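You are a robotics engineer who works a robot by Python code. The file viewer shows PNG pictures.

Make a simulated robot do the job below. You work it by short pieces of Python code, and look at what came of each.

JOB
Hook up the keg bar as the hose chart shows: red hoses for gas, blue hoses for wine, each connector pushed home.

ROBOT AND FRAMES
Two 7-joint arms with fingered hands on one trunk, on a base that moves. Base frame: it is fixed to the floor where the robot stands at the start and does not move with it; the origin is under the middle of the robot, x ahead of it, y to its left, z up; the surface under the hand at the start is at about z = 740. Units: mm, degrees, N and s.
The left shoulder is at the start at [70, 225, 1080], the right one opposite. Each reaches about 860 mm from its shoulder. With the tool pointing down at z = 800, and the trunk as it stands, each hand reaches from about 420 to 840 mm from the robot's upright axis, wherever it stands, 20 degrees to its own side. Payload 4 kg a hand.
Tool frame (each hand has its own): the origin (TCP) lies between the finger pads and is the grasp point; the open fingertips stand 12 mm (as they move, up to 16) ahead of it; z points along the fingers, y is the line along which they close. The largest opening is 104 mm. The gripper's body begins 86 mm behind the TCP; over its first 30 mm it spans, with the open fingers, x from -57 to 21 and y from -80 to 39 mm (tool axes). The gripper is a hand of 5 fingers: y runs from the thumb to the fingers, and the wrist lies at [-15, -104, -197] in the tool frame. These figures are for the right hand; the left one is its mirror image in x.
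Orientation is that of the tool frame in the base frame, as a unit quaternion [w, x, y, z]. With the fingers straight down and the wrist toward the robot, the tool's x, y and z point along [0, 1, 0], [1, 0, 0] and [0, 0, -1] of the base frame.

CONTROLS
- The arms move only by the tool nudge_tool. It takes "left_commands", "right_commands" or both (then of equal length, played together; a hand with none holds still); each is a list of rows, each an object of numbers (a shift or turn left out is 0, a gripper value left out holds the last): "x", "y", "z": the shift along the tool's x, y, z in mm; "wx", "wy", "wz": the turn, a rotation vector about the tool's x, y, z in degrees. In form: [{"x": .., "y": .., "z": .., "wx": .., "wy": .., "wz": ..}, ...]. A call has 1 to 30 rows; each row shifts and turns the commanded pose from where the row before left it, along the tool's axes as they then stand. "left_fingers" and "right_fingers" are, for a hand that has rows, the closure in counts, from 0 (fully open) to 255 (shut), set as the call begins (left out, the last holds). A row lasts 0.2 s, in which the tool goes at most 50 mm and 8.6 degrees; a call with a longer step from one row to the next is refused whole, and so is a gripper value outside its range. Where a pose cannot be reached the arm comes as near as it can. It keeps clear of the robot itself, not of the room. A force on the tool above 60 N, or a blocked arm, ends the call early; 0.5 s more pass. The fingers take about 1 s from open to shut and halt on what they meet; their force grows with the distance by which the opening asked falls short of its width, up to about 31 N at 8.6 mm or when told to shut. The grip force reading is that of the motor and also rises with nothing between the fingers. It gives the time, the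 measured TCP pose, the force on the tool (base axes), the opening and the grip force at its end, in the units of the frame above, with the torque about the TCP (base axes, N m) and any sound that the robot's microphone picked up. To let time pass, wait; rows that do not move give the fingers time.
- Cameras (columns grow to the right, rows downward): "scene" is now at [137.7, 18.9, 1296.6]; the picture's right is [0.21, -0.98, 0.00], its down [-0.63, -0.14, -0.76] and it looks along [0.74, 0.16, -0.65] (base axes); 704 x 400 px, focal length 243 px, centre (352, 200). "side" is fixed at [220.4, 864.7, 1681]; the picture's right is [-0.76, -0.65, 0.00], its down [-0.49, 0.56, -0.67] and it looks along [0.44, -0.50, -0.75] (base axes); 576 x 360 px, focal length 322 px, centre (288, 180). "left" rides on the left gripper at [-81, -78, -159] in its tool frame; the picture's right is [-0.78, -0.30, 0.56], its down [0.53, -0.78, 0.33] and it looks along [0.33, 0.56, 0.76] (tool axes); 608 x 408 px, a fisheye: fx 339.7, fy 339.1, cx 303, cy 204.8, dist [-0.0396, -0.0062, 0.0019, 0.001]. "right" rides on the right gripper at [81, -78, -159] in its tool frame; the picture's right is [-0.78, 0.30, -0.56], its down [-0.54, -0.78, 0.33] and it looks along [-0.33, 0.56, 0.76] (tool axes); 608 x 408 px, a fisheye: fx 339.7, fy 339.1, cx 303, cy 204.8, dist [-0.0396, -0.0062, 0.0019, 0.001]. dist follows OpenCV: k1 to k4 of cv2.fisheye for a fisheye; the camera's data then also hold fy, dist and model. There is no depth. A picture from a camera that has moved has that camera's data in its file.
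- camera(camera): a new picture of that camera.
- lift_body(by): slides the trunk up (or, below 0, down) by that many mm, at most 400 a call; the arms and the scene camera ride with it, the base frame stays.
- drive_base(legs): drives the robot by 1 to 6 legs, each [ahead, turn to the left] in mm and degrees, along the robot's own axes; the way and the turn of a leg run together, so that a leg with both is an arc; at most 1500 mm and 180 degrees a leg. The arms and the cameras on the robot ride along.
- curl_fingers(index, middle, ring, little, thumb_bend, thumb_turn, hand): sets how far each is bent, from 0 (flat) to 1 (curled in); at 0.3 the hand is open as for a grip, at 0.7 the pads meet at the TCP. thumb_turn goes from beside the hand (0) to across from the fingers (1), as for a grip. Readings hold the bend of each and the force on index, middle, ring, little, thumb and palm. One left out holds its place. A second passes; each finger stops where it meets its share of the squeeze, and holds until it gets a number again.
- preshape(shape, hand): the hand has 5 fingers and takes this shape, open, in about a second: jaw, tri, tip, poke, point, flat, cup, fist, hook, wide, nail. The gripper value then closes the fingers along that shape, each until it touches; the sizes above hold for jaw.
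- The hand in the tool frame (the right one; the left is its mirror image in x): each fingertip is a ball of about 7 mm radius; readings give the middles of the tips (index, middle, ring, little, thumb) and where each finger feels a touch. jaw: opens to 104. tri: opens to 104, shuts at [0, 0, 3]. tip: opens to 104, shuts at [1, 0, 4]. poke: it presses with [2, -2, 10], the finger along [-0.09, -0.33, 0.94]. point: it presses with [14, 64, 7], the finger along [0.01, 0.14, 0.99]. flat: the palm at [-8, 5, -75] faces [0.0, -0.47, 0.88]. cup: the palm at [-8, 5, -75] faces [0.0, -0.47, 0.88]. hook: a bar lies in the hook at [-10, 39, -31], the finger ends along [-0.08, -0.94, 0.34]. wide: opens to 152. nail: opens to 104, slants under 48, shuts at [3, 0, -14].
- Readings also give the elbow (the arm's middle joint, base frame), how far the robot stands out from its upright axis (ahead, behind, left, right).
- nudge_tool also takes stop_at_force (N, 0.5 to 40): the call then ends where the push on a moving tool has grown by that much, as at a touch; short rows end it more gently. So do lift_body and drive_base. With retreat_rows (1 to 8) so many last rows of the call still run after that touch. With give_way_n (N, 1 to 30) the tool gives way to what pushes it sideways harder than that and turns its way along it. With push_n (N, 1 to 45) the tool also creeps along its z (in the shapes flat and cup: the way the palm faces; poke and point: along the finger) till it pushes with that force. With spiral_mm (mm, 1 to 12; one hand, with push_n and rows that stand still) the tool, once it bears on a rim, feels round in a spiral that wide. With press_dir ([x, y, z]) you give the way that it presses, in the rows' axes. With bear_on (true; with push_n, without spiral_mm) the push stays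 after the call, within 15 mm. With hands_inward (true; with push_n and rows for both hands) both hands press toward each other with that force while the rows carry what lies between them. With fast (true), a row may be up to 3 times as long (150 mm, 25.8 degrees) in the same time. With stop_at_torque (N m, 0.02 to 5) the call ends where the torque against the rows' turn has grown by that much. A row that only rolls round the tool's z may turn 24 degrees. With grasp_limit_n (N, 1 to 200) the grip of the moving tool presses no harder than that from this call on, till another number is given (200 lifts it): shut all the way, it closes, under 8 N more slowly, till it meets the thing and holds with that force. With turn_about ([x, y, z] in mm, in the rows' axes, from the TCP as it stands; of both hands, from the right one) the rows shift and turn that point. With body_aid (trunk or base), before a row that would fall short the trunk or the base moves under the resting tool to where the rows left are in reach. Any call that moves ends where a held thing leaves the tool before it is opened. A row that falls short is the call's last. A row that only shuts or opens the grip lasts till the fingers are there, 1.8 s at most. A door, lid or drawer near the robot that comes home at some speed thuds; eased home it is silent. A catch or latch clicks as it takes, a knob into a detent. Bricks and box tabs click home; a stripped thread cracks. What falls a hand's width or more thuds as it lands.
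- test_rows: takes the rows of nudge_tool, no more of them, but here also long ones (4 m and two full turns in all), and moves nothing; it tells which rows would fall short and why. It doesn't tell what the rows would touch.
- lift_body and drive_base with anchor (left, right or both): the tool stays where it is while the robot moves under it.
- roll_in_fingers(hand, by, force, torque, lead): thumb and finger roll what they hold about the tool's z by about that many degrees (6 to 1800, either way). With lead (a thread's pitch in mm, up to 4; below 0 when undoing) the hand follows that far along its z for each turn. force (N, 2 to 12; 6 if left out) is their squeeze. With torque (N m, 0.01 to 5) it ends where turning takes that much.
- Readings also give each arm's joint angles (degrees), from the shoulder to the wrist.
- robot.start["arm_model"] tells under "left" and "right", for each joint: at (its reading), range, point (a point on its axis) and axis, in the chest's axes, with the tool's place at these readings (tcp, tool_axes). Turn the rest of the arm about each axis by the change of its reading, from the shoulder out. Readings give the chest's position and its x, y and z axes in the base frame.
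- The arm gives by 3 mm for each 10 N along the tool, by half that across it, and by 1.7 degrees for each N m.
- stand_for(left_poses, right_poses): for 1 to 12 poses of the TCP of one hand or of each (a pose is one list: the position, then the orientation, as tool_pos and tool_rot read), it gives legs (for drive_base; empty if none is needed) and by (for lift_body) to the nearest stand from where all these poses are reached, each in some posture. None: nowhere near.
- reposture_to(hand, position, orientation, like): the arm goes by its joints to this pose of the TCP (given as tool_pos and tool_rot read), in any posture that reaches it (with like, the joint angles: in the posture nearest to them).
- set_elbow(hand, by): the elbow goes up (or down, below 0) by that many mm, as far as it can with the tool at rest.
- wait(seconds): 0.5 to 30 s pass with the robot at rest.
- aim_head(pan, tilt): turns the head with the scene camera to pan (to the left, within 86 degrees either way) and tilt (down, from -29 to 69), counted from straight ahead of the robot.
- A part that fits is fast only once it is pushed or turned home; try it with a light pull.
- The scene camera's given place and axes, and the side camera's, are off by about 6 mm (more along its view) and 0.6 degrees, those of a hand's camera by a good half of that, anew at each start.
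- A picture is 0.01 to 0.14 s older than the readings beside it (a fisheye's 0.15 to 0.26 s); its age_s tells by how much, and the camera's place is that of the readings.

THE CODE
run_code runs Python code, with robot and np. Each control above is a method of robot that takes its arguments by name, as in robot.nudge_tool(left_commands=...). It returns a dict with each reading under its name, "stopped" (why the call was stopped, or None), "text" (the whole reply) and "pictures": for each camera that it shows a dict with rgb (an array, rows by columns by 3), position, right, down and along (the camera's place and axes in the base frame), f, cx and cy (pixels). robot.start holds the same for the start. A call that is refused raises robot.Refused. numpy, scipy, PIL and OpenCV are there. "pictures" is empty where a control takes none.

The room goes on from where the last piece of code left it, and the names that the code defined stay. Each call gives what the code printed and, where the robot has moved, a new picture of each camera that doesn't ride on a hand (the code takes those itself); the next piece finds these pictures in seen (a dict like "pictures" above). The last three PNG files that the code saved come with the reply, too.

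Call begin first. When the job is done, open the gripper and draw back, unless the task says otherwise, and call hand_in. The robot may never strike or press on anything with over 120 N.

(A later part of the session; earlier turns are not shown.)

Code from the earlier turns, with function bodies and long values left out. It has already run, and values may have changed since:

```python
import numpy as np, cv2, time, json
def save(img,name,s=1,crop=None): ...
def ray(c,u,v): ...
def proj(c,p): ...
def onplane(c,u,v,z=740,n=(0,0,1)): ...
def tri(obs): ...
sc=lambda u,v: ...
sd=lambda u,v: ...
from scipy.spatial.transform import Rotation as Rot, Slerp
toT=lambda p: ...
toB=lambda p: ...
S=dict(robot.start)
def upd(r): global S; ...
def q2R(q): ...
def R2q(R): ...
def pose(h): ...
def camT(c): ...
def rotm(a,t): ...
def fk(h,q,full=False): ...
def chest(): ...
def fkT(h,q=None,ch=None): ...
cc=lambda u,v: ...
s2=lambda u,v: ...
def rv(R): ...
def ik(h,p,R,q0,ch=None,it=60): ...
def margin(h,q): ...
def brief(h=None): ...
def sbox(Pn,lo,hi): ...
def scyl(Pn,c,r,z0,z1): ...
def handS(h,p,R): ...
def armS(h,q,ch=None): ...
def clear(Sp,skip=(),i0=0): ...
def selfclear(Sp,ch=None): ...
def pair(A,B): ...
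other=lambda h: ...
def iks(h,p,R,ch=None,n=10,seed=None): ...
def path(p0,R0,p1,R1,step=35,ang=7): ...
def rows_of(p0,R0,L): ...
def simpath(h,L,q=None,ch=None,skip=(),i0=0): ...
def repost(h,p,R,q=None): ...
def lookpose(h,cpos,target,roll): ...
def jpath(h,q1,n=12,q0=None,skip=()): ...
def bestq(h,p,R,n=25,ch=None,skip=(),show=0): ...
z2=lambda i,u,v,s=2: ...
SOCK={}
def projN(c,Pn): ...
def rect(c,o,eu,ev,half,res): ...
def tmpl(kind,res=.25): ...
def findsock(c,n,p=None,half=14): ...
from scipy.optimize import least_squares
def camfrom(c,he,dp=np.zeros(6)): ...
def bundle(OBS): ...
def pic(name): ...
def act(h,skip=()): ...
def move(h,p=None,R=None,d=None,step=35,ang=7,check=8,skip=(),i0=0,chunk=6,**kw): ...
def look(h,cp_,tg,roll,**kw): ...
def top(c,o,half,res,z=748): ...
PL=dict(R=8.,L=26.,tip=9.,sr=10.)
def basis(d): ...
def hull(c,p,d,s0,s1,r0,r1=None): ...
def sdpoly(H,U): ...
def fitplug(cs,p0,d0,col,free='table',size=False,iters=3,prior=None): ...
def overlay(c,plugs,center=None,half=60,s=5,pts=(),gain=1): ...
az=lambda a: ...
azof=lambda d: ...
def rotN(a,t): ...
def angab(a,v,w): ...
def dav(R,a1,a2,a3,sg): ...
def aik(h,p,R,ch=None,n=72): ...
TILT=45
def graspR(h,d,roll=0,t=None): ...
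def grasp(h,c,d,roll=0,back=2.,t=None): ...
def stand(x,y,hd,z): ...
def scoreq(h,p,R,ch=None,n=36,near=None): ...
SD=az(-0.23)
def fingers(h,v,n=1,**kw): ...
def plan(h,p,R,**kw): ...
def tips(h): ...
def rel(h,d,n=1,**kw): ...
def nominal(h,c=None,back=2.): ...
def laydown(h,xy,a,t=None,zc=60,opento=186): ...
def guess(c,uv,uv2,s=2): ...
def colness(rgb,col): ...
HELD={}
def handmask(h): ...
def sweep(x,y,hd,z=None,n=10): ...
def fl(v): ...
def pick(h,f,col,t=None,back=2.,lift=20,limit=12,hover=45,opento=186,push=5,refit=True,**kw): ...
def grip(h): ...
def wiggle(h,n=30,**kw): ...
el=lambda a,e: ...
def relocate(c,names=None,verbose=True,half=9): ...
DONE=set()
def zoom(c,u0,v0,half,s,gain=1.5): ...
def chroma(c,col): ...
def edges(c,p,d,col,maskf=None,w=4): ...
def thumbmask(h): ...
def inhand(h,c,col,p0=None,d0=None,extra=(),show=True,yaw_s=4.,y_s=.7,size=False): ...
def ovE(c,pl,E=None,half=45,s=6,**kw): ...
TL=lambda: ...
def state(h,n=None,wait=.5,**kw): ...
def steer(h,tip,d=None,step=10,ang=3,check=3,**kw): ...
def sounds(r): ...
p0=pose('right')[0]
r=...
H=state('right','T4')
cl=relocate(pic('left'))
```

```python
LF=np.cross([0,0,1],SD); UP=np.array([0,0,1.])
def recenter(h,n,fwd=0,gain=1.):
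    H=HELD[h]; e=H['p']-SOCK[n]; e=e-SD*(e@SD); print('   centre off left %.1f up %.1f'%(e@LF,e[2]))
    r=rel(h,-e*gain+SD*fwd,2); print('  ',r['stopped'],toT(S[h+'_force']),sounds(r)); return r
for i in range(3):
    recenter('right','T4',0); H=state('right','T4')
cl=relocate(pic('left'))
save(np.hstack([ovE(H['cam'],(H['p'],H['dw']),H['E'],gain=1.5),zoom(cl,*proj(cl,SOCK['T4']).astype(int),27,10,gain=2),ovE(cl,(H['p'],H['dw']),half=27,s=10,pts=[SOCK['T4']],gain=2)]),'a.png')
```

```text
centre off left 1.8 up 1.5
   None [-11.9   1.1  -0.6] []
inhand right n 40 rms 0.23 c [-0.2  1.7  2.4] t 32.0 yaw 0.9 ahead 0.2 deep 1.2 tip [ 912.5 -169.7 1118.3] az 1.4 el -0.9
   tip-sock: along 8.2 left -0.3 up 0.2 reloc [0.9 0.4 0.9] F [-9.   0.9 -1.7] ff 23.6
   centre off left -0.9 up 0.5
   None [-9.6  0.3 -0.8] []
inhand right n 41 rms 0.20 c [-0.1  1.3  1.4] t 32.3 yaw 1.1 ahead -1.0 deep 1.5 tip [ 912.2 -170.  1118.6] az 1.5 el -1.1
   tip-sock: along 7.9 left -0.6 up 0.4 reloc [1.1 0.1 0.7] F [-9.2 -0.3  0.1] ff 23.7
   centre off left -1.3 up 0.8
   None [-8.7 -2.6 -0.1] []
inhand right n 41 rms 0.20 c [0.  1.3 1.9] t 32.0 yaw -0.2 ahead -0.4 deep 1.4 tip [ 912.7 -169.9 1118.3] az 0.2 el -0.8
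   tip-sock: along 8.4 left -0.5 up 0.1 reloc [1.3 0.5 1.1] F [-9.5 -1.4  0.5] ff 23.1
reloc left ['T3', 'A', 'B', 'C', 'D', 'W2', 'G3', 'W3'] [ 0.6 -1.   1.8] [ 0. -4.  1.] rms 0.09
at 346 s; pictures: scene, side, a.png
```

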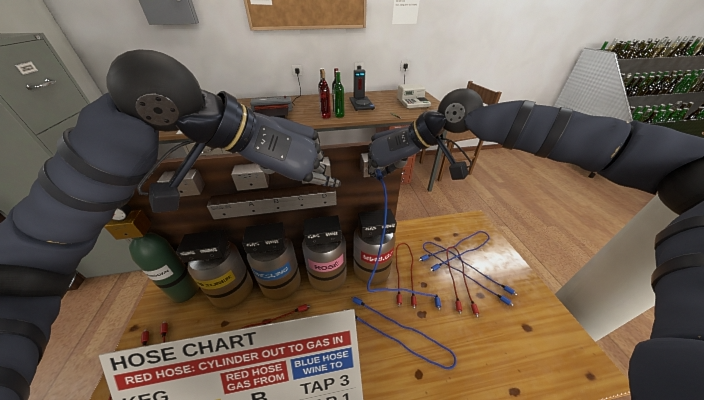

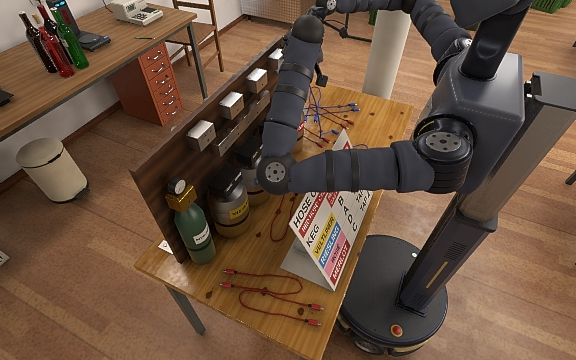

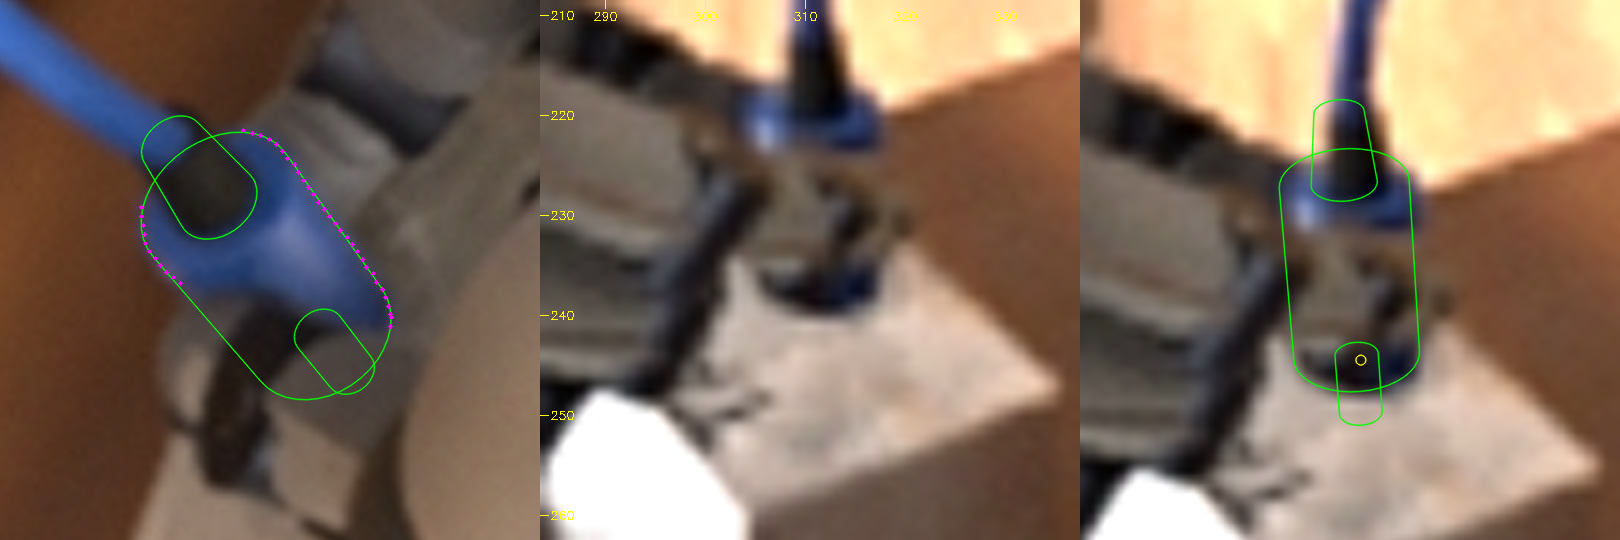

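```python
def extra(r): return [l for l in r['text'].split('\n') if l.split(':')[0] not in robot.start and 'touch:' not in l and 'allow a turn' not in l]
for i in range(3):
    r=rel('right',SD*2-UP*.5-LF*.1,2); print(toT(S['right_force']),extra(r))
H=state('right','T4')
for i in range(12):
    r=rel('right',-(SD*2-UP*.4-LF*.1),2); F=toT(S['right_force']); print(F,S['right_finger forces'][0],extra(r))
    if F[0]>3: break
H=state('right','T4')
```

```text
[-11.7  -2.5   0.7] []
[-12.1  -1.8   1. ] []
[-15.1  -1.4   2.9] []
inhand right n 41 rms 0.19 c [1.  0.9 1.1] t 32.6 yaw -0.6 ahead -1.4 deep 1.6 tip [ 912.4 -170.3 1118.4] az -0.1 el -1.5
   tip-sock: along 8.1 left -0.9 up 0.3 reloc [1.2 0.4 0.7] F [-14.8  -0.9   2.1] ff 24.2
[-15.4  -2.3   3.1] 23.6 []
[-10.6  -0.5   2.2] 22.8 []
[-5.8 -0.9  1.3] 22.3 []
[-3.9 -1.6  1.1] 22.1 []
[-2.2 -1.4  0.5] 21.5 []
[ 1.3 -1.8  1.2] 20.8 []
[ 5.  -1.5  0. ] 20.5 []
inhand right n 38 rms 0.25 c [-1.3  1.2  3. ] t 31.7 yaw -0.1 ahead 1.0 deep 1.0 tip [ 912.9 -169.6 1117.8] az -0.1 el -0.3
   tip-sock: along 8.6 left -0.2 up -0.4 reloc [ 0.8 -0.1  0.5] F [ 4.2 -2.4  1. ] ff 20.6
at 353 s; pictures: scene, side
```

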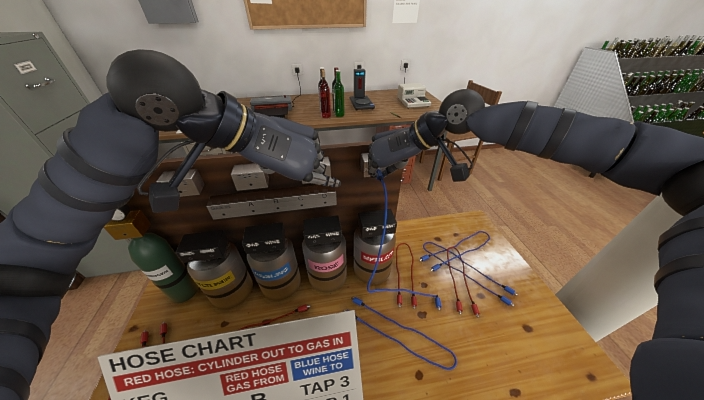

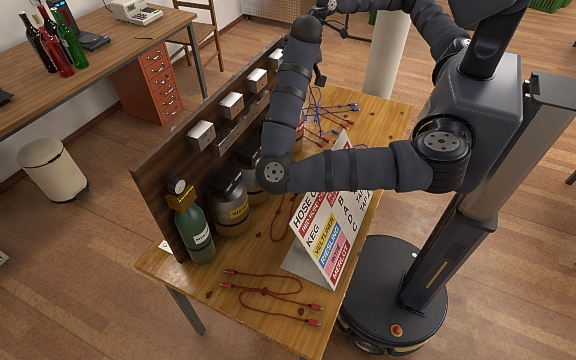

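```python
LOG=[]
def upd(r):
    S.update({k:v for k,v in r.items() if k!='pictures'})
    ex=[l for l in r['text'].split('\n') if l.split(':')[0] not in robot.start and 'touch:' not in l and 'allow a turn' not in l and not l.startswith('stopped in row')]
    if ex: print('  >>',r.get('t'),ex); LOG.append((r.get('t'),ex))
    return r
def toforce(h,Fx,maxn=14):
    for i in range(maxn):
        F=toT(S[h+'_force']); e=F@SD-Fx
        if abs(e)<1.2: break
        s=float(np.clip(e*.45,-2.5,2.5)); rel(h,SD*s-UP*.18*s,2)
    return toT(S[h+'_force'])
print(toforce('right',-9)); print(toforce('right',0))
fingers('right',185,4); upd(robot.wait(seconds=.5)); print(S['right_finger_gap'],toT(S['right_force']))
r=rel('right',-SD*25+UP*35,5,stop_at_force=3); print(r['stopped'])
move('right',d=(-50,-80,30)); DONE.add('T4')
upd(robot.wait(seconds=.5)); cl=relocate(pic('left')); cr=relocate(pic('right'))
home=lambda n:(SOCK[n]-SD*PL['L']/2,SD)
save(np.hstack([zoom(cl,*proj(cl,home('T4')[0]).astype(int),27,10,gain=1.5),ovE(cl,home('T4'),half=27,s=10,gain=1.5),ovE(cr,home('T4'),half=27,s=10,gain=1.5)]),'a.png'); save(cr,'b.png',2)
```

```text
[-8.6 -3.1  3.9]
[-0.1 -0.5  0.8]
  >> 360.8 ['left_mean force: [0.07, 0.04, 0.0]', 'right_mean force: [0.17, -0.46, 0.41]']
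  >> 361.3 ['left_mean force: [0.26, 0.15, 0.11]', 'right_mean force: [-0.23, 0.18, -0.65]']
27.3 [-0.3 -1.   0.5]
None
  >> 365.1 ['left_mean force: [-0.08, 0.32, -0.32]', 'right_mean force: [0.32, -0.16, -0.33]']
reloc left ['T3', 'A', 'B', 'C', 'D', 'W2', 'G3'] [ 0.8 -1.6  1.8] [-4. -5.  3.] rms 0.07
reloc right ['T3', 'C', 'D', 'W4'] [ 0.5 -0.4  1. ] [-0. -4.  4.] rms 0.06
at 365 s; pictures: scene, side, a.png, b.png
```

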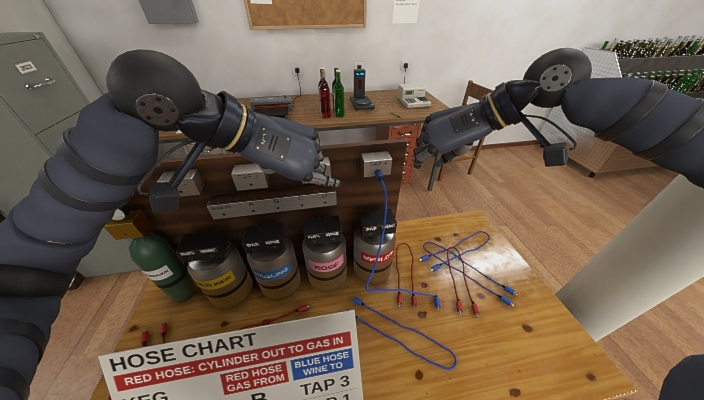

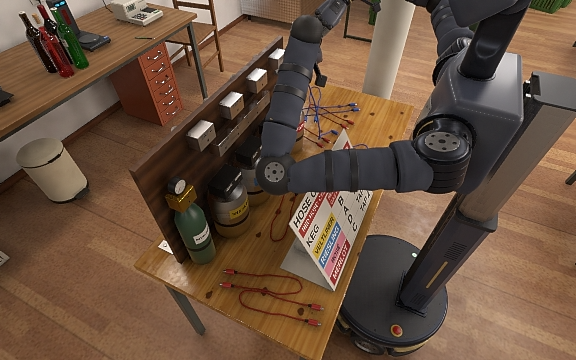

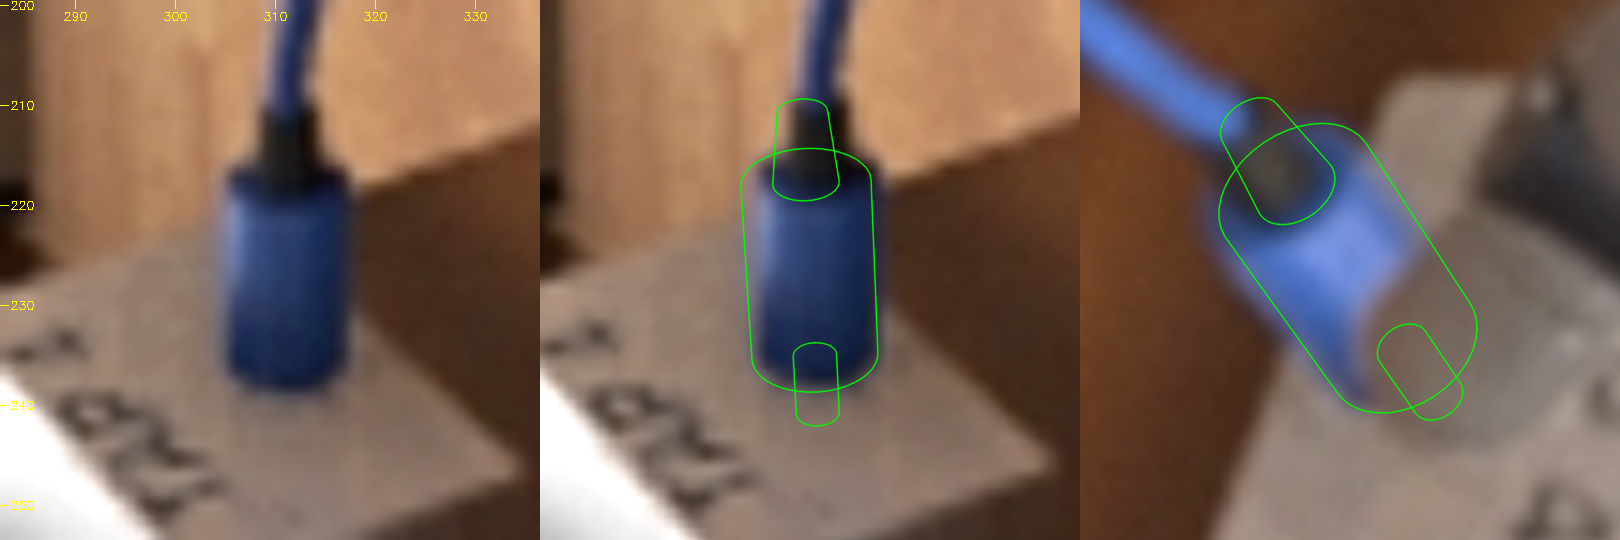

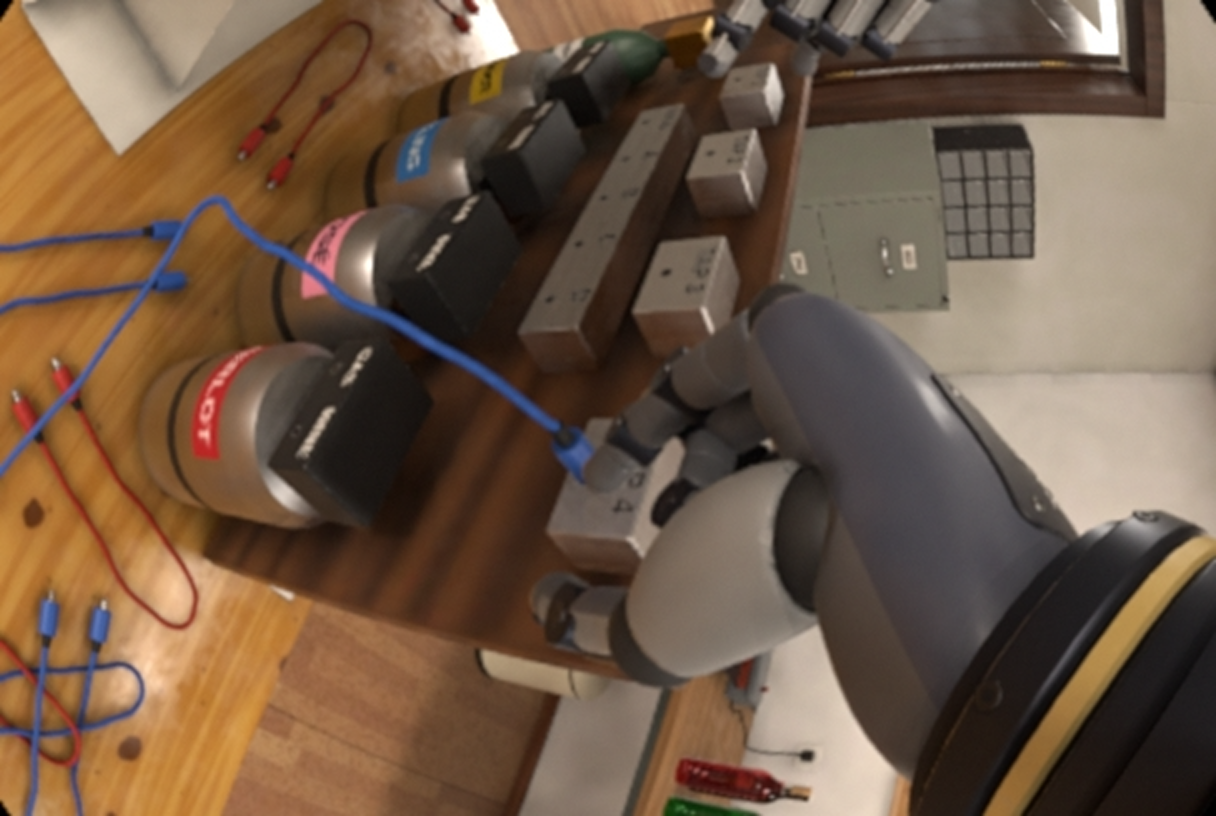

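```python
def upd(r):
    S.update({k:v for k,v in r.items() if k!='pictures'})
    ex=[l for l in r['text'].split('\n') if l.split(':')[0] not in robot.start and 'touch:' not in l and 'allow a turn' not in l and not l.startswith('stopped in row') and 'mean force' not in l]
    if ex: print('  >>',r.get('t'),ex); LOG.append((r.get('t'),ex))
    return r
move('right',(720,-420,1100)); 
p,R=grasp('right',(720,-400,900),az(20)); plan('right',p,R); move('right',p,R)
upd(robot.wait(seconds=1)); cr=pic('right'); cl=pic('left'); save(cr,'b.png',2); save(cl,'a.png',2); brief()
```

```text
right plan {'ok': True, 'clear': (151.6, 'table', 0), 'self': 264, 'pair': 365, 'margin': 19, 'q': array([  99.1,   93.8, -128. ,   98.6,  -28.2,   51.1,   20.1])} best (45.0, array([ 31. ,  93.3, -63.7,  98.6, -21.6,  49.3,  15.1]))
left p [ 786.4    1.7 1210. ] F [ 0.1 -0.9  1.2] gap 104.0 ff [0.0, 0.1, 0.0, 0.1, 0.0, 0.0] q [80, 26, -46, 112, 83, -83, -54] el [ 659.  358. 1174.]
right p [ 712.1 -401.   902.3] F [ 0.1 -0.3  0.6] gap 27.3 ff [0.1, 0.0, 0.0, 0.1, 0.1, 0.0] q [91, 94, -120, 99, -28, 51, 20] el [ 359. -556. 1204.]
at 371 s; pictures: scene, side, b.png, a.png
```

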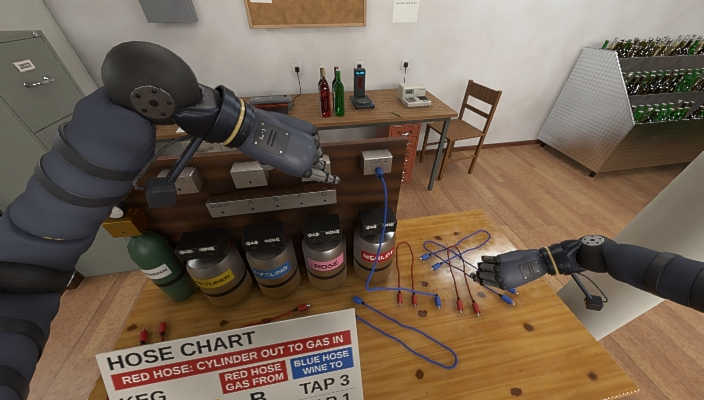

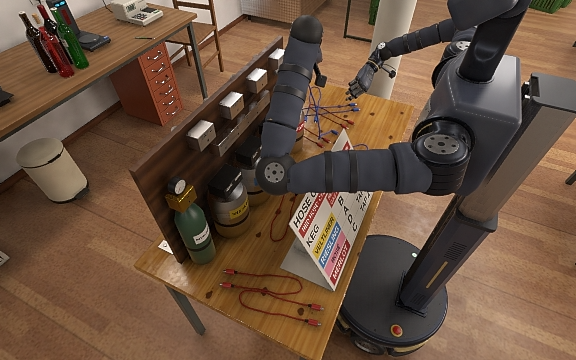

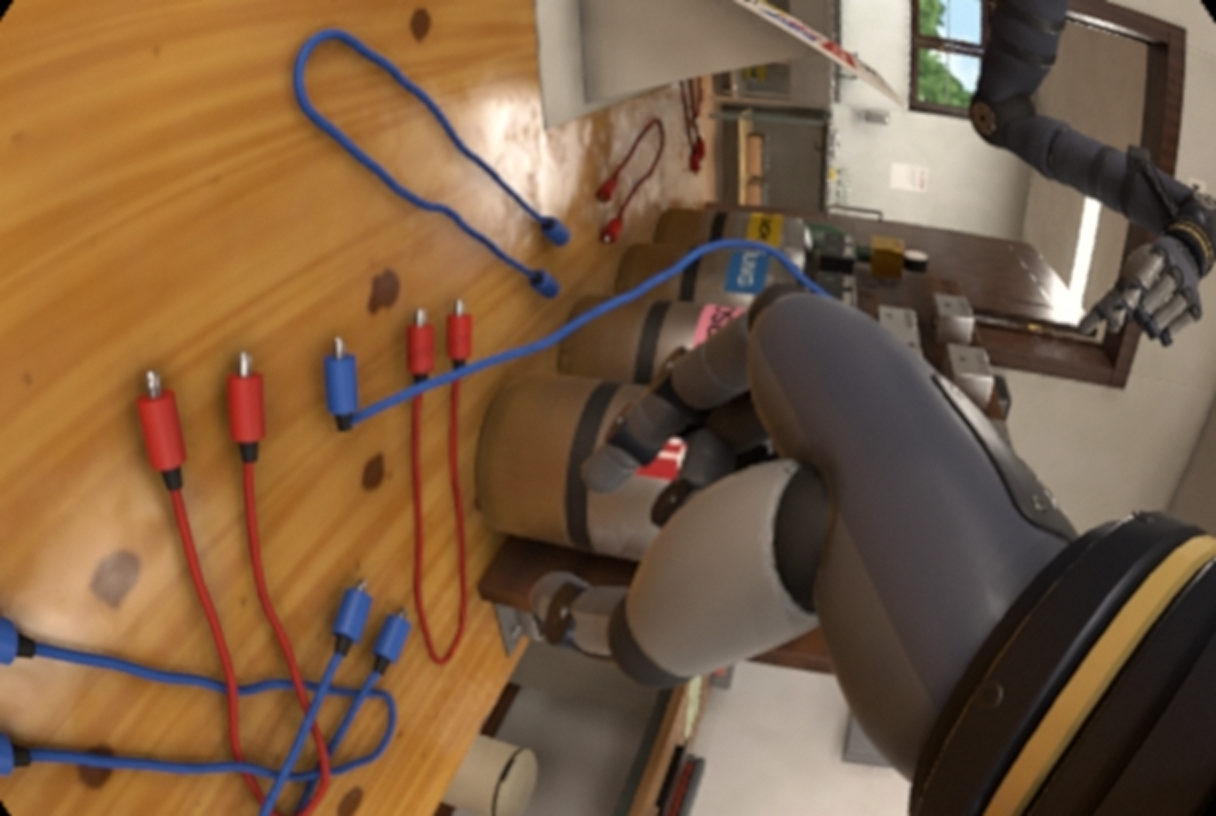

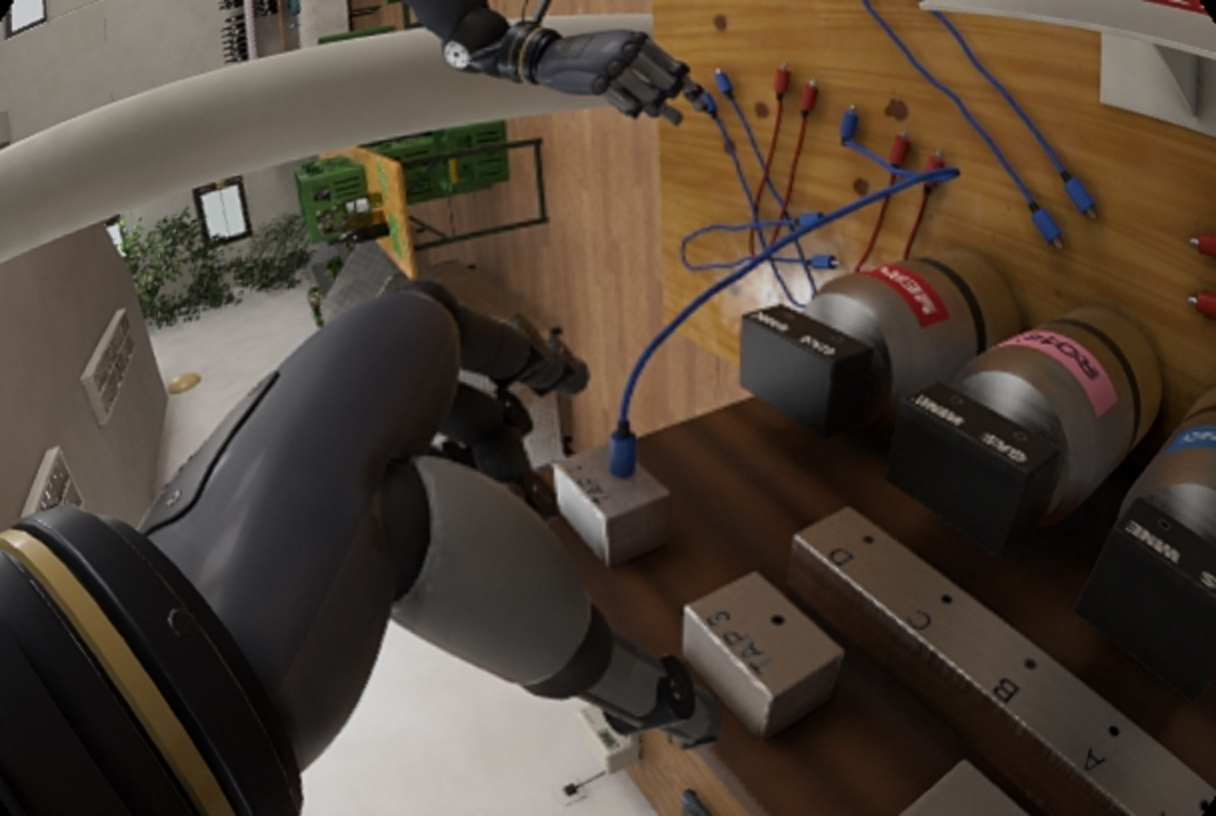

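```python
def graspR(h,d,roll=0,t=None,flip=False):
    t=np.radians(TILT if t is None else t); d=np.array(d,float)/np.linalg.norm(d); u=np.array([0,0,1.])-d*d[2]; u/=np.linalg.norm(u)
    sg=1 if h=='left' else -1
    u=rotm(d,np.radians(roll*sg))@u
    z=np.sin(t)*d-np.cos(t)*u; x=sg*(np.cos(t)*d+np.sin(t)*u)*(-1 if flip else 1)
    return np.c_[x,np.cross(z,x),z]
def grasp(h,c,d,roll=0,back=2.,t=None,flip=False):
    R=graspR(h,d,roll,t,flip); return np.array(c,float)-back*np.array(d)-3.5*R[:,2],R
def fittable(cs,p0,d0,col,ws=(8,5,3,2)):
    x=np.r_[p0[0],p0[1],azof(d0)]; un=lambda x:(np.array([x[0],x[1],747.9]),az(x[2])); l=PL['L']/2
    for w in ws:
        E=[edges(c,*un(x),col,c.get('maskf'),w) for c in cs]
        f=lambda x:np.concatenate([sdpoly(hull(c,*un(x),-l,l,PL['R']),e)/.6 for c,e in zip(cs,E)])
        s=least_squares(f,x,loss='cauchy',jac=lambda x:np.array([(f(x+e*.03)-f(x-e*.03))/.06 for e in np.eye(3)]).T,max_nfev=20); x=s.x
    return (*un(x),float(np.sqrt(np.mean((s.fun*.6)**2))),E)
f=fitplug([cr],*guess(cr,(341,383),(345,420)),'b'); fb=fittable([cr],*f[:2],'b'); print(f[0],azof(f[1]),fb[0],azof(fb[1]),fb[2])
save(ovE(cr,fb,fb[3][0]),'a.png')
def evalg(h,xy,a,t=0,flip=False,ch=None):
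    p,R=grasp(h,(xy[0],xy[1],748),az(a),t=t,flip=flip); s,q=scoreq(h,p,R,ch)
    return round(s),clear(handS(h,p,R),('table',))[:2],None if q is None else np.round(q).astype(int).tolist()
for flip in(True,False):
    for a in(azof(fb[1]),-140,-110,-80):
        print(flip,round(a),evalg('right',fb[0],a,0,flip))
for xy in[(735,-322),(680,-330),(650,-400)]:
  for a in(-90,-70,-45,-20): print(xy,a,evalg('right',xy,a,45),evalg('right',xy,a,45,ch=stand(290,0,-25,1220))[0])
```

```text
[ 727.4 -329.7  748. ] 164.56627060919632 [ 726.8 -329.5  747.9] 164.25496315710345 0.40674230003889905
True 164 (45, (109.6, 'kegs'), [8, 50, -18, 88, 86, -69, -73])
True -140 (41, (96.2, 'kegs'), [69, 52, -106, 70, -56, 72, 54])
True -110 (32, (76.0, 'kegs'), [71, 45, -110, 68, -65, 83, 37])
True -80 (28, (26.1, 'kegs'), [75, 40, -116, 73, -76, 87, 20])
False 164 (26, (34.0, 'kegs'), [77, 41, -121, 95, -114, 88, -10])
False -140 (32, (60.7, 'kegs'), [58, 58, -103, 112, 22, -81, 127])
False -110 (30, (118.9, 'kegs'), [-10, 7, 10, 114, 0, -69, 15])
False -80 (33, (114.0, 'kegs'), [-13, 35, -1, 111, 32, -57, 3])
(735, -322) -90 (37, (73.7, 'kegs'), [-6, 18, -22, 107, -38, -75, 15]) 36
(735, -322) -70 (31, (87.3, 'kegs'), [-15, 21, -15, 113, -29, -55, -1]) 45
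(735, -322) -45 (30, (102.3, 'kegs'), [-19, 42, -18, 114, -11, -35, -7]) 45
(735, -322) -20 (35, (117.9, 'kegs'), [-12, 64, -32, 109, 2, -10, -10]) 45
(680, -330) -90 (29, (90.8, 'chart'), [-17, 17, -18, 115, -42, -73, 15]) 38
(680, -330) -70 (25, (113.7, 'chart'), [-26, 19, -10, 119, -32, -51, -1]) 40
(680, -330) -45 (24, (152.8, 'kegs'), [-33, 37, -8, 120, -12, -30, -12]) 37
(680, -330) -20 (30, (166.8, 'kegs'), [-31, 65, -19, 114, -26, -8, 13]) 43
(650, -400) -90 (26, (149.5, 'chart'), [-26, 7, 3, 118, -37, -55, -1]) 41
(650, -400) -70 (24, (183.0, 'chart'), [-35, 21, 4, 120, -21, -40, -8]) 37
(650, -400) -45 (27, (217.2, 'kegs'), [-32, 73, -29, 117, -48, -37, 55]) 38
(650, -400) -20 (36, (233.2, 'kegs'), [37, 86, -106, 108, 87, 29, -82]) 45
at 371 s; pictures: a.png
```

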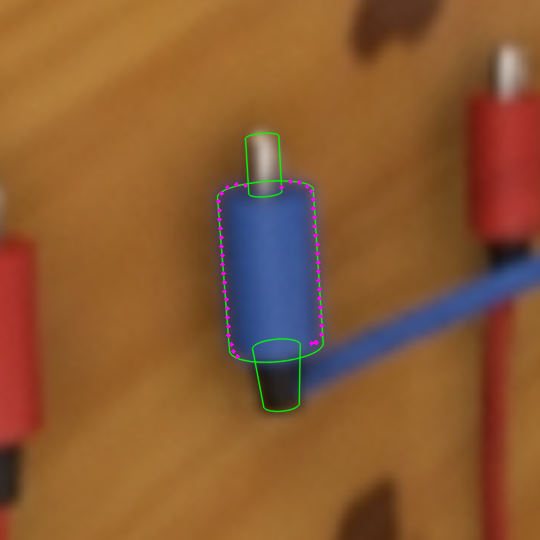

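```python
PL.update(R=7.7)
def pick(h,f,col,t=None,flip=False,back=2.,lift=20,limit=12,limit2=25,hover=45,opento=186,push=5,refit=True,**kw):
    G=lambda g:grasp(h,g[0],g[1],t=t,back=back,flip=flip)
    p,R=G(f)
    if abs(S[h+'_finger_gap']-27)>4 or opento!=186: fingers(h,opento,5)
    move(h,p+[0,0,hover],R,**kw); upd(robot.wait(seconds=.5)); c1=pic(h); g=f
    if refit:
        g=fitplug([c1],f[0],f[1],col,iters=2); g=fittable([c1],g[0],g[1],col,(4,2.5,2)); print('seen',g[0],round(azof(g[1]),1),round(g[2],2),len(g[3][0]),'shift',g[0]-f[0])
        if g[2]>.9 or np.linalg.norm(g[0]-f[0])>12 or len(g[3][0])<25: save(overlay(c1,[f,g],half=60),'a.png'); raise Exception('fit doubtful')
    p,R=G(g); tp,Rt=c1['tool']
    upd(robot.nudge_tool(**{h+'_commands':rows_of(tp,Rt,path(tp,Rt,p+[0,0,12],R,12,4))},stop_at_force=4))
    r=rel(h,(0,0,-16),6,stop_at_force=3); print('touch at',pose(h)[0],'want',p,S[h+'_finger forces'])
    if pose(h)[0][2]>p[2]+3.5: c3=pic(h); save(overlay(c3,[g],half=60),'a.png'); raise Exception('stopped high')
    dn=fl(pose(h)[1].T@[0,0,-1.])
    fingers(h,opento,6,push_n=push,press_dir=dn); c3=pic(h)
    fingers(h,255,8,grasp_limit_n=limit,push_n=push,press_dir=dn)
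    print('closed',pose(h)[0],S[h+'_finger_gap'],S[h+'_finger forces'],tips(h)[[0,4],2])
    r=rel(h,(0,0,lift),max(1,int(lift/8))); 
    if limit2: fingers(h,255,4,grasp_limit_n=limit2)
    upd(robot.wait(seconds=.5)); c5=pic(h); grip(h)
    tp,R5=c5['tool']; dl=R.T@g[1]; HELD[h]=dict(col=col,c=R.T@(g[0]-p),d=dl,flip=flip); pl=(tp+R5@HELD[h]['c'],R5@dl)
    if not flip and (t is None or t>20): pl=inhand(h,c5,col,*pl)
    save(np.hstack([overlay(c1,[g],half=50,s=4),overlay(c3,[g],half=50,s=4,gain=1.5),overlay(c5,[pl],half=50,s=4,gain=1.5)]),'pick_%s.png'%h)
def laydown(h,xy,a,t=None,flip=False,zc=25,opento=186,up=50,step=20,**kw):
    p,R=grasp(h,(xy[0],xy[1],748),az(a),t=t,flip=flip)
    r=move(h,p+[0,0,zc],R,step=step,ang=6,**kw)
    if r['stopped']: return r
    move(h,p+[0,0,8],R,step=12,check=None)
    r=rel(h,(0,0,-12),5,stop_at_force=2.5); print('down at',pose(h)[0])
    rel(h,(0,0,.4)); fingers(h,opento,4); upd(robot.wait(seconds=.5)); HELD.pop(h,None)
    if up: rel(h,(0,0,up),4)
p,R=grasp('right',fb[0],fb[1],t=0,flip=True); s=plan('right',p+[0,0,100],R)
p2,R2=grasp('right',(670,-345,748),az(-75),t=0,flip=True)
print(simpath('right',path(p+[0,0,20],R,p2+[0,0,20],R2),q=s['q']))
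```

```text
right plan {'ok': True, 'clear': (99.4, 'table', 0), 'self': 254, 'pair': 380, 'margin': 25, 'q': array([  92. ,   74.4, -122.4,  100. ,  -53. ,   41.1,  104.8])} best (44.03643350721313, array([ 67. ,  76.4, -92.3, 100. , -62.3,  47. , 110.1]))
{'ok': True, 'clear': (19.4, 'table', 0), 'self': 218, 'pair': 312, 'margin': 19, 'q': array([  84.7,   47. , -128.4,   90.5,  -76.5,   80.9,   23.5])}
at 371 s; pictures: none, as the robot has not moved
```

```python
move('right',p+[0,0,110],R)
pick('right',fb,'b',t=0,flip=True,back=0,limit2=None,lift=16)
laydown('right',(670,-345),-75,t=0,flip=True,zc=18); brief('right')
c=pic('right'); save(c,'a.png',2)
```

```text
seen [ 727.7 -329.1  747.9] 164.3 0.32 61 shift [0.9 0.3 0. ]
touch at [ 727.8 -329.3  752. ] want [ 727.7 -329.1  751.4] [0.2, 0.0, 0.1, 0.0, 0.4, 0.1]
closed [ 727.5 -327.2  751.8] 11.9 [16.0, 0.1, 0.0, 0.0, 12.4, 0.0] [747.4 748.4]
right t 383.5 gap 11.9 [11.1, 0.0, 0.0, 0.1, 11.0, 0.0] tips [[1.3, 12.0, 4.5], [-8.6, -2.6, -58.3], [0.0, -12.9, 3.3]] touch [[1.2, 7.7, 3.7], None, None, None, [0.1, -8.2, 3.9]]
down at [ 668.8 -341.9  752.6]
right p [ 669.6 -343.1  804.1] F [ 0.3 -0.4  0.7] gap 29.8 ff [0.0, 0.0, 0.0, 0.0, 0.1, 0.1] q [85, 51, -122, 94, -78, 87, 26] el [ 583. -468. 1186.]
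at 395 s; pictures: scene, side, pick_right.png, a.png
```

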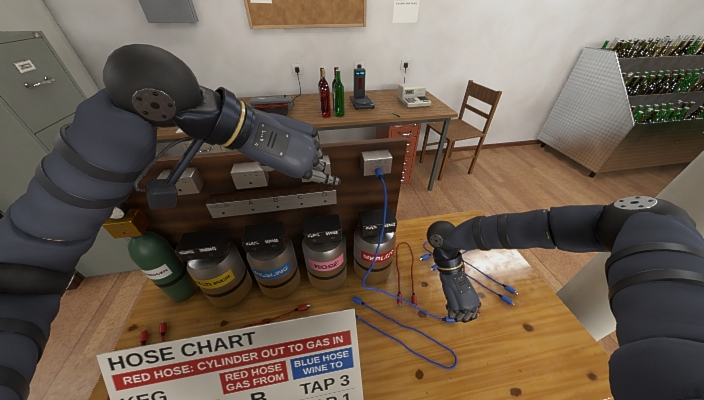

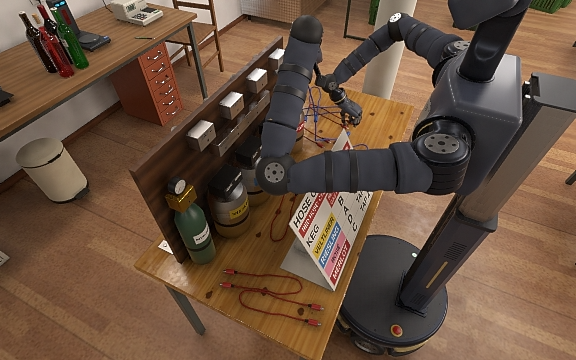

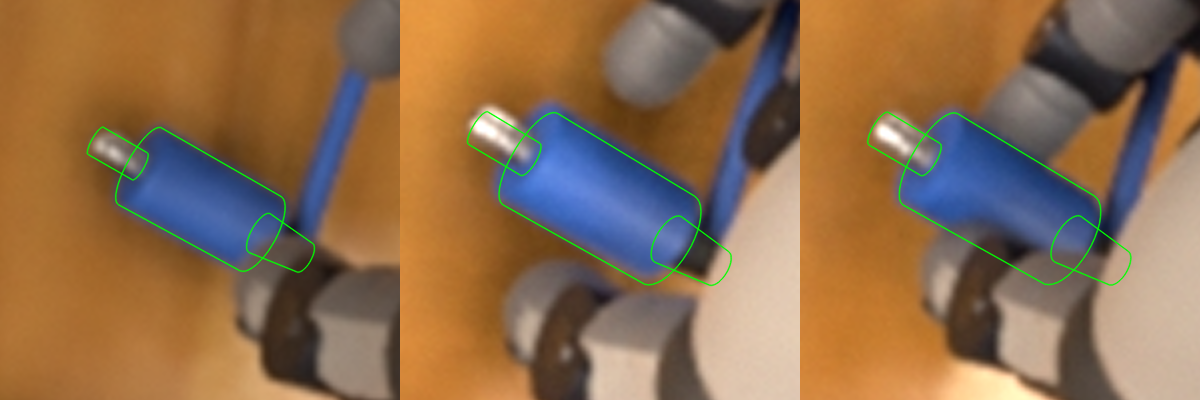

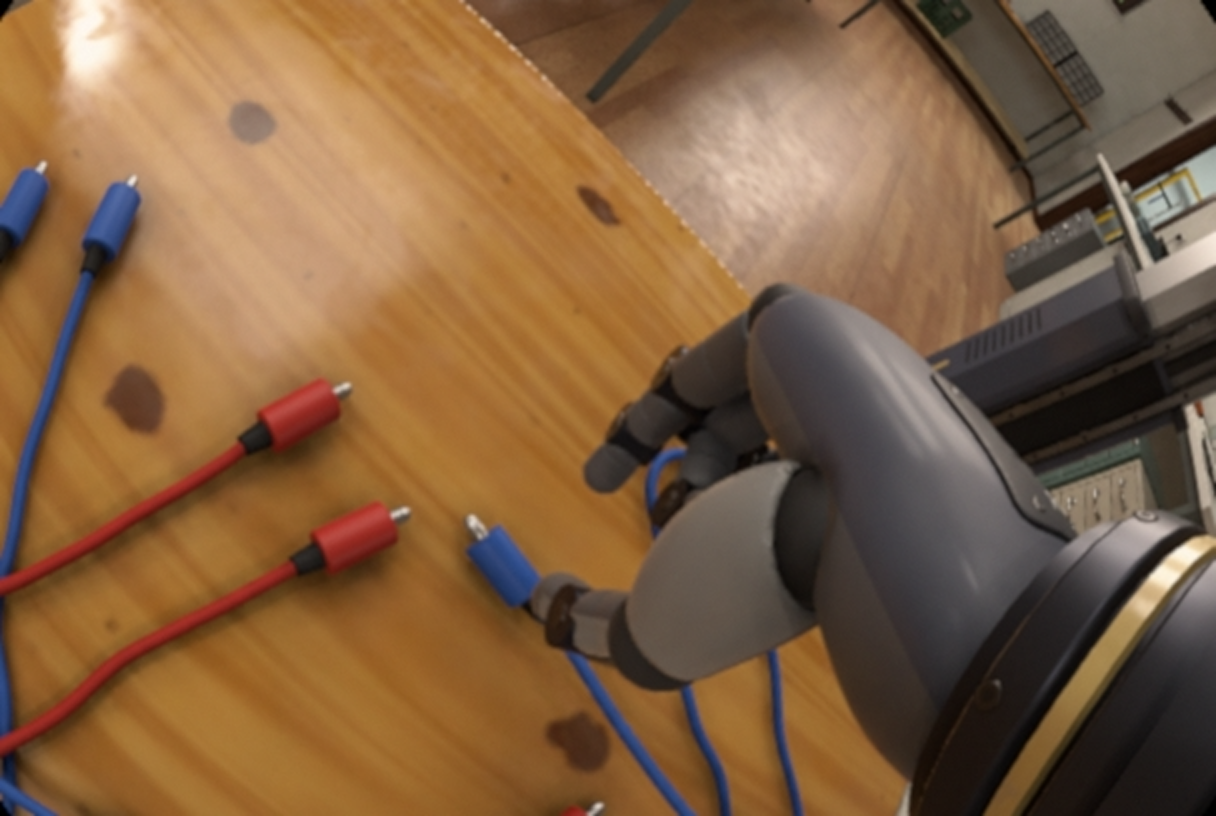

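```python
f=fitplug([c],*guess(c,(505,565),(535,610)),'b'); fb=fittable([c],*f[:2],'b'); print(fb[0],azof(fb[1]),fb[2])
move('right',d=(0,-60,150))
for t in(35,45):
    p,R=grasp('right',fb[0],fb[1],t=t); print(evalg('right',fb[0],azof(fb[1]),t))
p,R=grasp('right',fb[0],fb[1],t=35)
pu=p+[0,-110,160]; s,q=scoreq('right',pu,R); print(s,q,jpath('right',q)); plan('right',pu,R); brief('right')
for roll in(0,15,30):
    pi,Ri=grasp('right',SOCK['W3']-13*SD,SD,roll,t=35); print(roll,scoreq('right',pi,Ri),clear(handS('right',pi,Ri),i0=2),clear(handS('right',pi-30*SD,Ri),i0=2))
```

```text
[ 671.3 -341.2  747.9] -100.09893332110916 0.4613365371196054
(29, (106.1, 'chart'), [-17, 15, -12, 115, -34, -75, 19])
(32, (86.0, 'chart'), [-14, 14, -17, 111, -45, -79, 20])
9.90101010527701 [-13.4  31.8  10.1 134.1  -4.8 -91.5   3.3] ((4.8, 'taps', 2), 144, 29)
right plan {'ok': True, 'clear': (91.4, 'heads', 18), 'self': 188, 'pair': 229, 'margin': 1, 'q': array([ 110.8,   81.6, -146. ,  134.1, -161.8,   82.7, -110. ])} best (8.723242748692627, array([ 103.8,   82.8, -138.3,  134.1,   17.8,  -83.2,   68.5]))
right p [ 667.3 -401.9  955. ] F [-0.6 -0.3  0.6] gap 29.8 ff [0.0, 0.1, 0.0, 0.1, 0.0, 0.1] q [101, 66, -117, 103, -76, 107, 21] el [ 511. -519. 1246.]
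0 (30.327117446948876, array([  88.7,   41.7, -104.9,  113.7,   52.8,  -32.3,   -9.6])) (15.5, 'heads', 6) (38.8, 'kegs', 2)
15 (32.24377593816081, array([  92.7,   33.5, -105.5,  111.8,   57.2,  -48.1,  -12.8])) (9.5, 'heads', 6) (32.8, 'kegs', 2)
30 (36.51263084452239, array([  94.4,   24.4, -105.7,  107.5,   60.7,  -62.8,  -16.2])) (5.2, 'heads', 6) (27.0, 'kegs', 2)
at 397 s; pictures: scene, side
```

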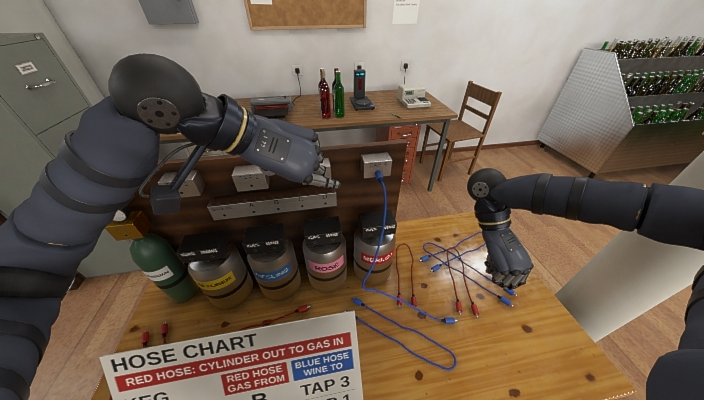

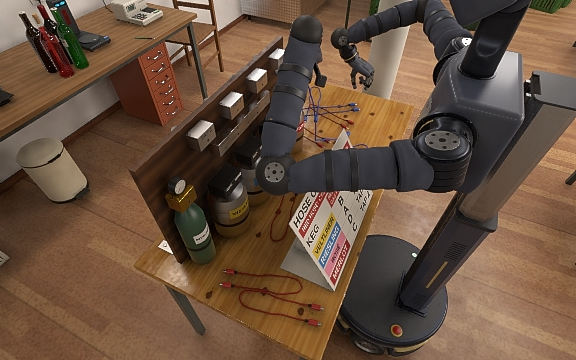

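```python
HUB={'right':grasp('right',(720,-440,900),az(10),t=45),'left':grasp('left',(700,460,1000),az(-10),t=45)}
pl,Rl=grasp('left',(760,250,1260),az(-15),t=45); plan('left',pl,Rl); move('left',pl,Rl)
plan('right',*HUB['right']); move('right',*HUB['right']); brief('right')
pm,Rm=grasp('right',(720,-450,860),az(-50),t=40); s,q=scoreq('right',pm,Rm); print(s,q,jpath('right',q)); s1=plan('right',pm,Rm)
print(simpath('right',path(pm,Rm,p+[0,0,60],R),q=q))
```

```text
left plan {'ok': True, 'clear': (112.6, 'chart', 25), 'self': 194, 'pair': 320, 'margin': 26, 'q': array([ 65. ,  62.6, -17.8, 112.7, 111.9, -85.3, -68.4])} best (31.260496829108774, array([ 70.2,  67.9, -26.8, 112.7, 115.9, -79.7, -70.9]))
right plan {'ok': True, 'clear': (151.7, 'table', 0), 'self': 246, 'pair': 564, 'margin': 10, 'q': array([  90.5,   96.7, -121.6,   97.1,  -24.1,   46. ,   19.4])} best (45.0, array([ 14.7,  97.1, -54.2,  97.1,  -7.9,  43.5,   7.1]))
right p [ 716.2 -443.5  900.7] F [-0.1  0.1  0.2] gap 29.8 ff [0.1, 0.0, 0.0, 0.1, 0.1, 0.1] q [85, 96, -117, 97, -22, 46, 18] el [ 344. -553. 1216.]
22.516798197209766 [-40.5  59.8  16.4 121.5  25.7 -33.1 -15.8] ((54.6, 'kegs', 2), 227, 575)
right plan {'ok': True, 'clear': (111.6, 'table', 0), 'self': 227, 'pair': 658, 'margin': 22, 'q': array([  81.5,   94.1, -124.7,  121.5,  -11.4,  -28.9,   43.7])} best (22.516798197209766, array([  1. ,  94.5, -47.9, 121.5, -18.4, -30.4,  55.2]))
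{'ok': True, 'clear': (59.5, 'table', 0), 'self': 44, 'pair': 495, 'margin': 15, 'q': array([-15.6,  12.1,  -8.1, 125.1, -32.5, -81.6,   8.7])}
at 404 s; pictures: scene, side
```

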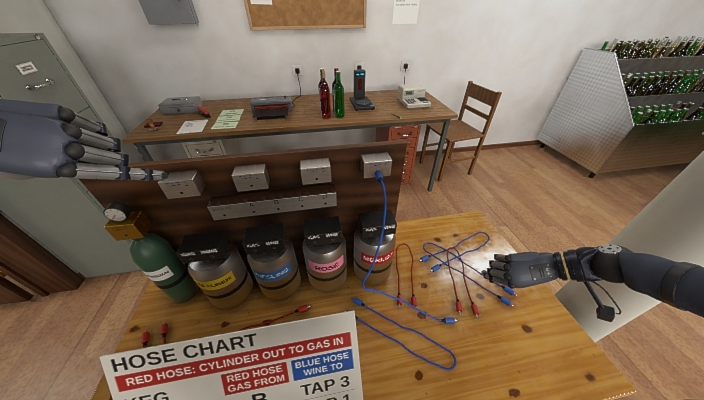

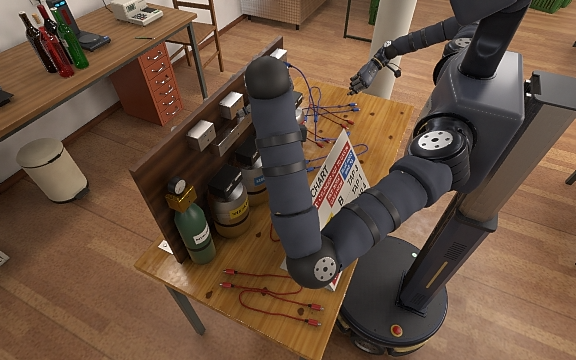

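```python
move('right',pm,Rm); brief('right')
s=plan('right',p+[0,0,70],R)
if s['margin']<8 or not s['ok']:
    r=upd(robot.set_elbow(hand='right',by=-120)); brief('right'); s=plan('right',p+[0,0,70],R)
if s['ok'] and s['margin']>3:
    move('right',p+[0,0,70],R); brief('right'); print(act('right')); c=pic('right'); save(c,'a.png',2)
```

```text
right p [ 717.8 -445.2  864.7] F [0.7 1.  1.1] gap 29.8 ff [0.0, 0.0, 0.0, 0.0, 0.1, 0.0] q [70, 94, -112, 122, -10, -29, 43] el [ 355. -556. 1214.]
right plan {'ok': True, 'clear': (69.5, 'table', 0), 'self': 127, 'pair': 489, 'margin': 14, 'q': array([  61. ,   58.1, -109.1,  127.3,   11.1, -100.4,   83. ])} best (16.687609190338208, array([  76.8,   53.2, -128. ,  127.3,   17.4,  -97.8,   93.5]))
right p [ 672.2 -338.8  818.5] F [-0.1 -0.7 -0.2] gap 29.8 ff [0.0, 0.1, 0.1, 0.0, 0.1, 0.1] q [60, 58, -109, 127, 10, -100, 83] el [ 526. -494. 1122.]
((67.7, 'table', 0), (163.7, 'chart', 20))
at 409 s; pictures: scene, side, a.png
```

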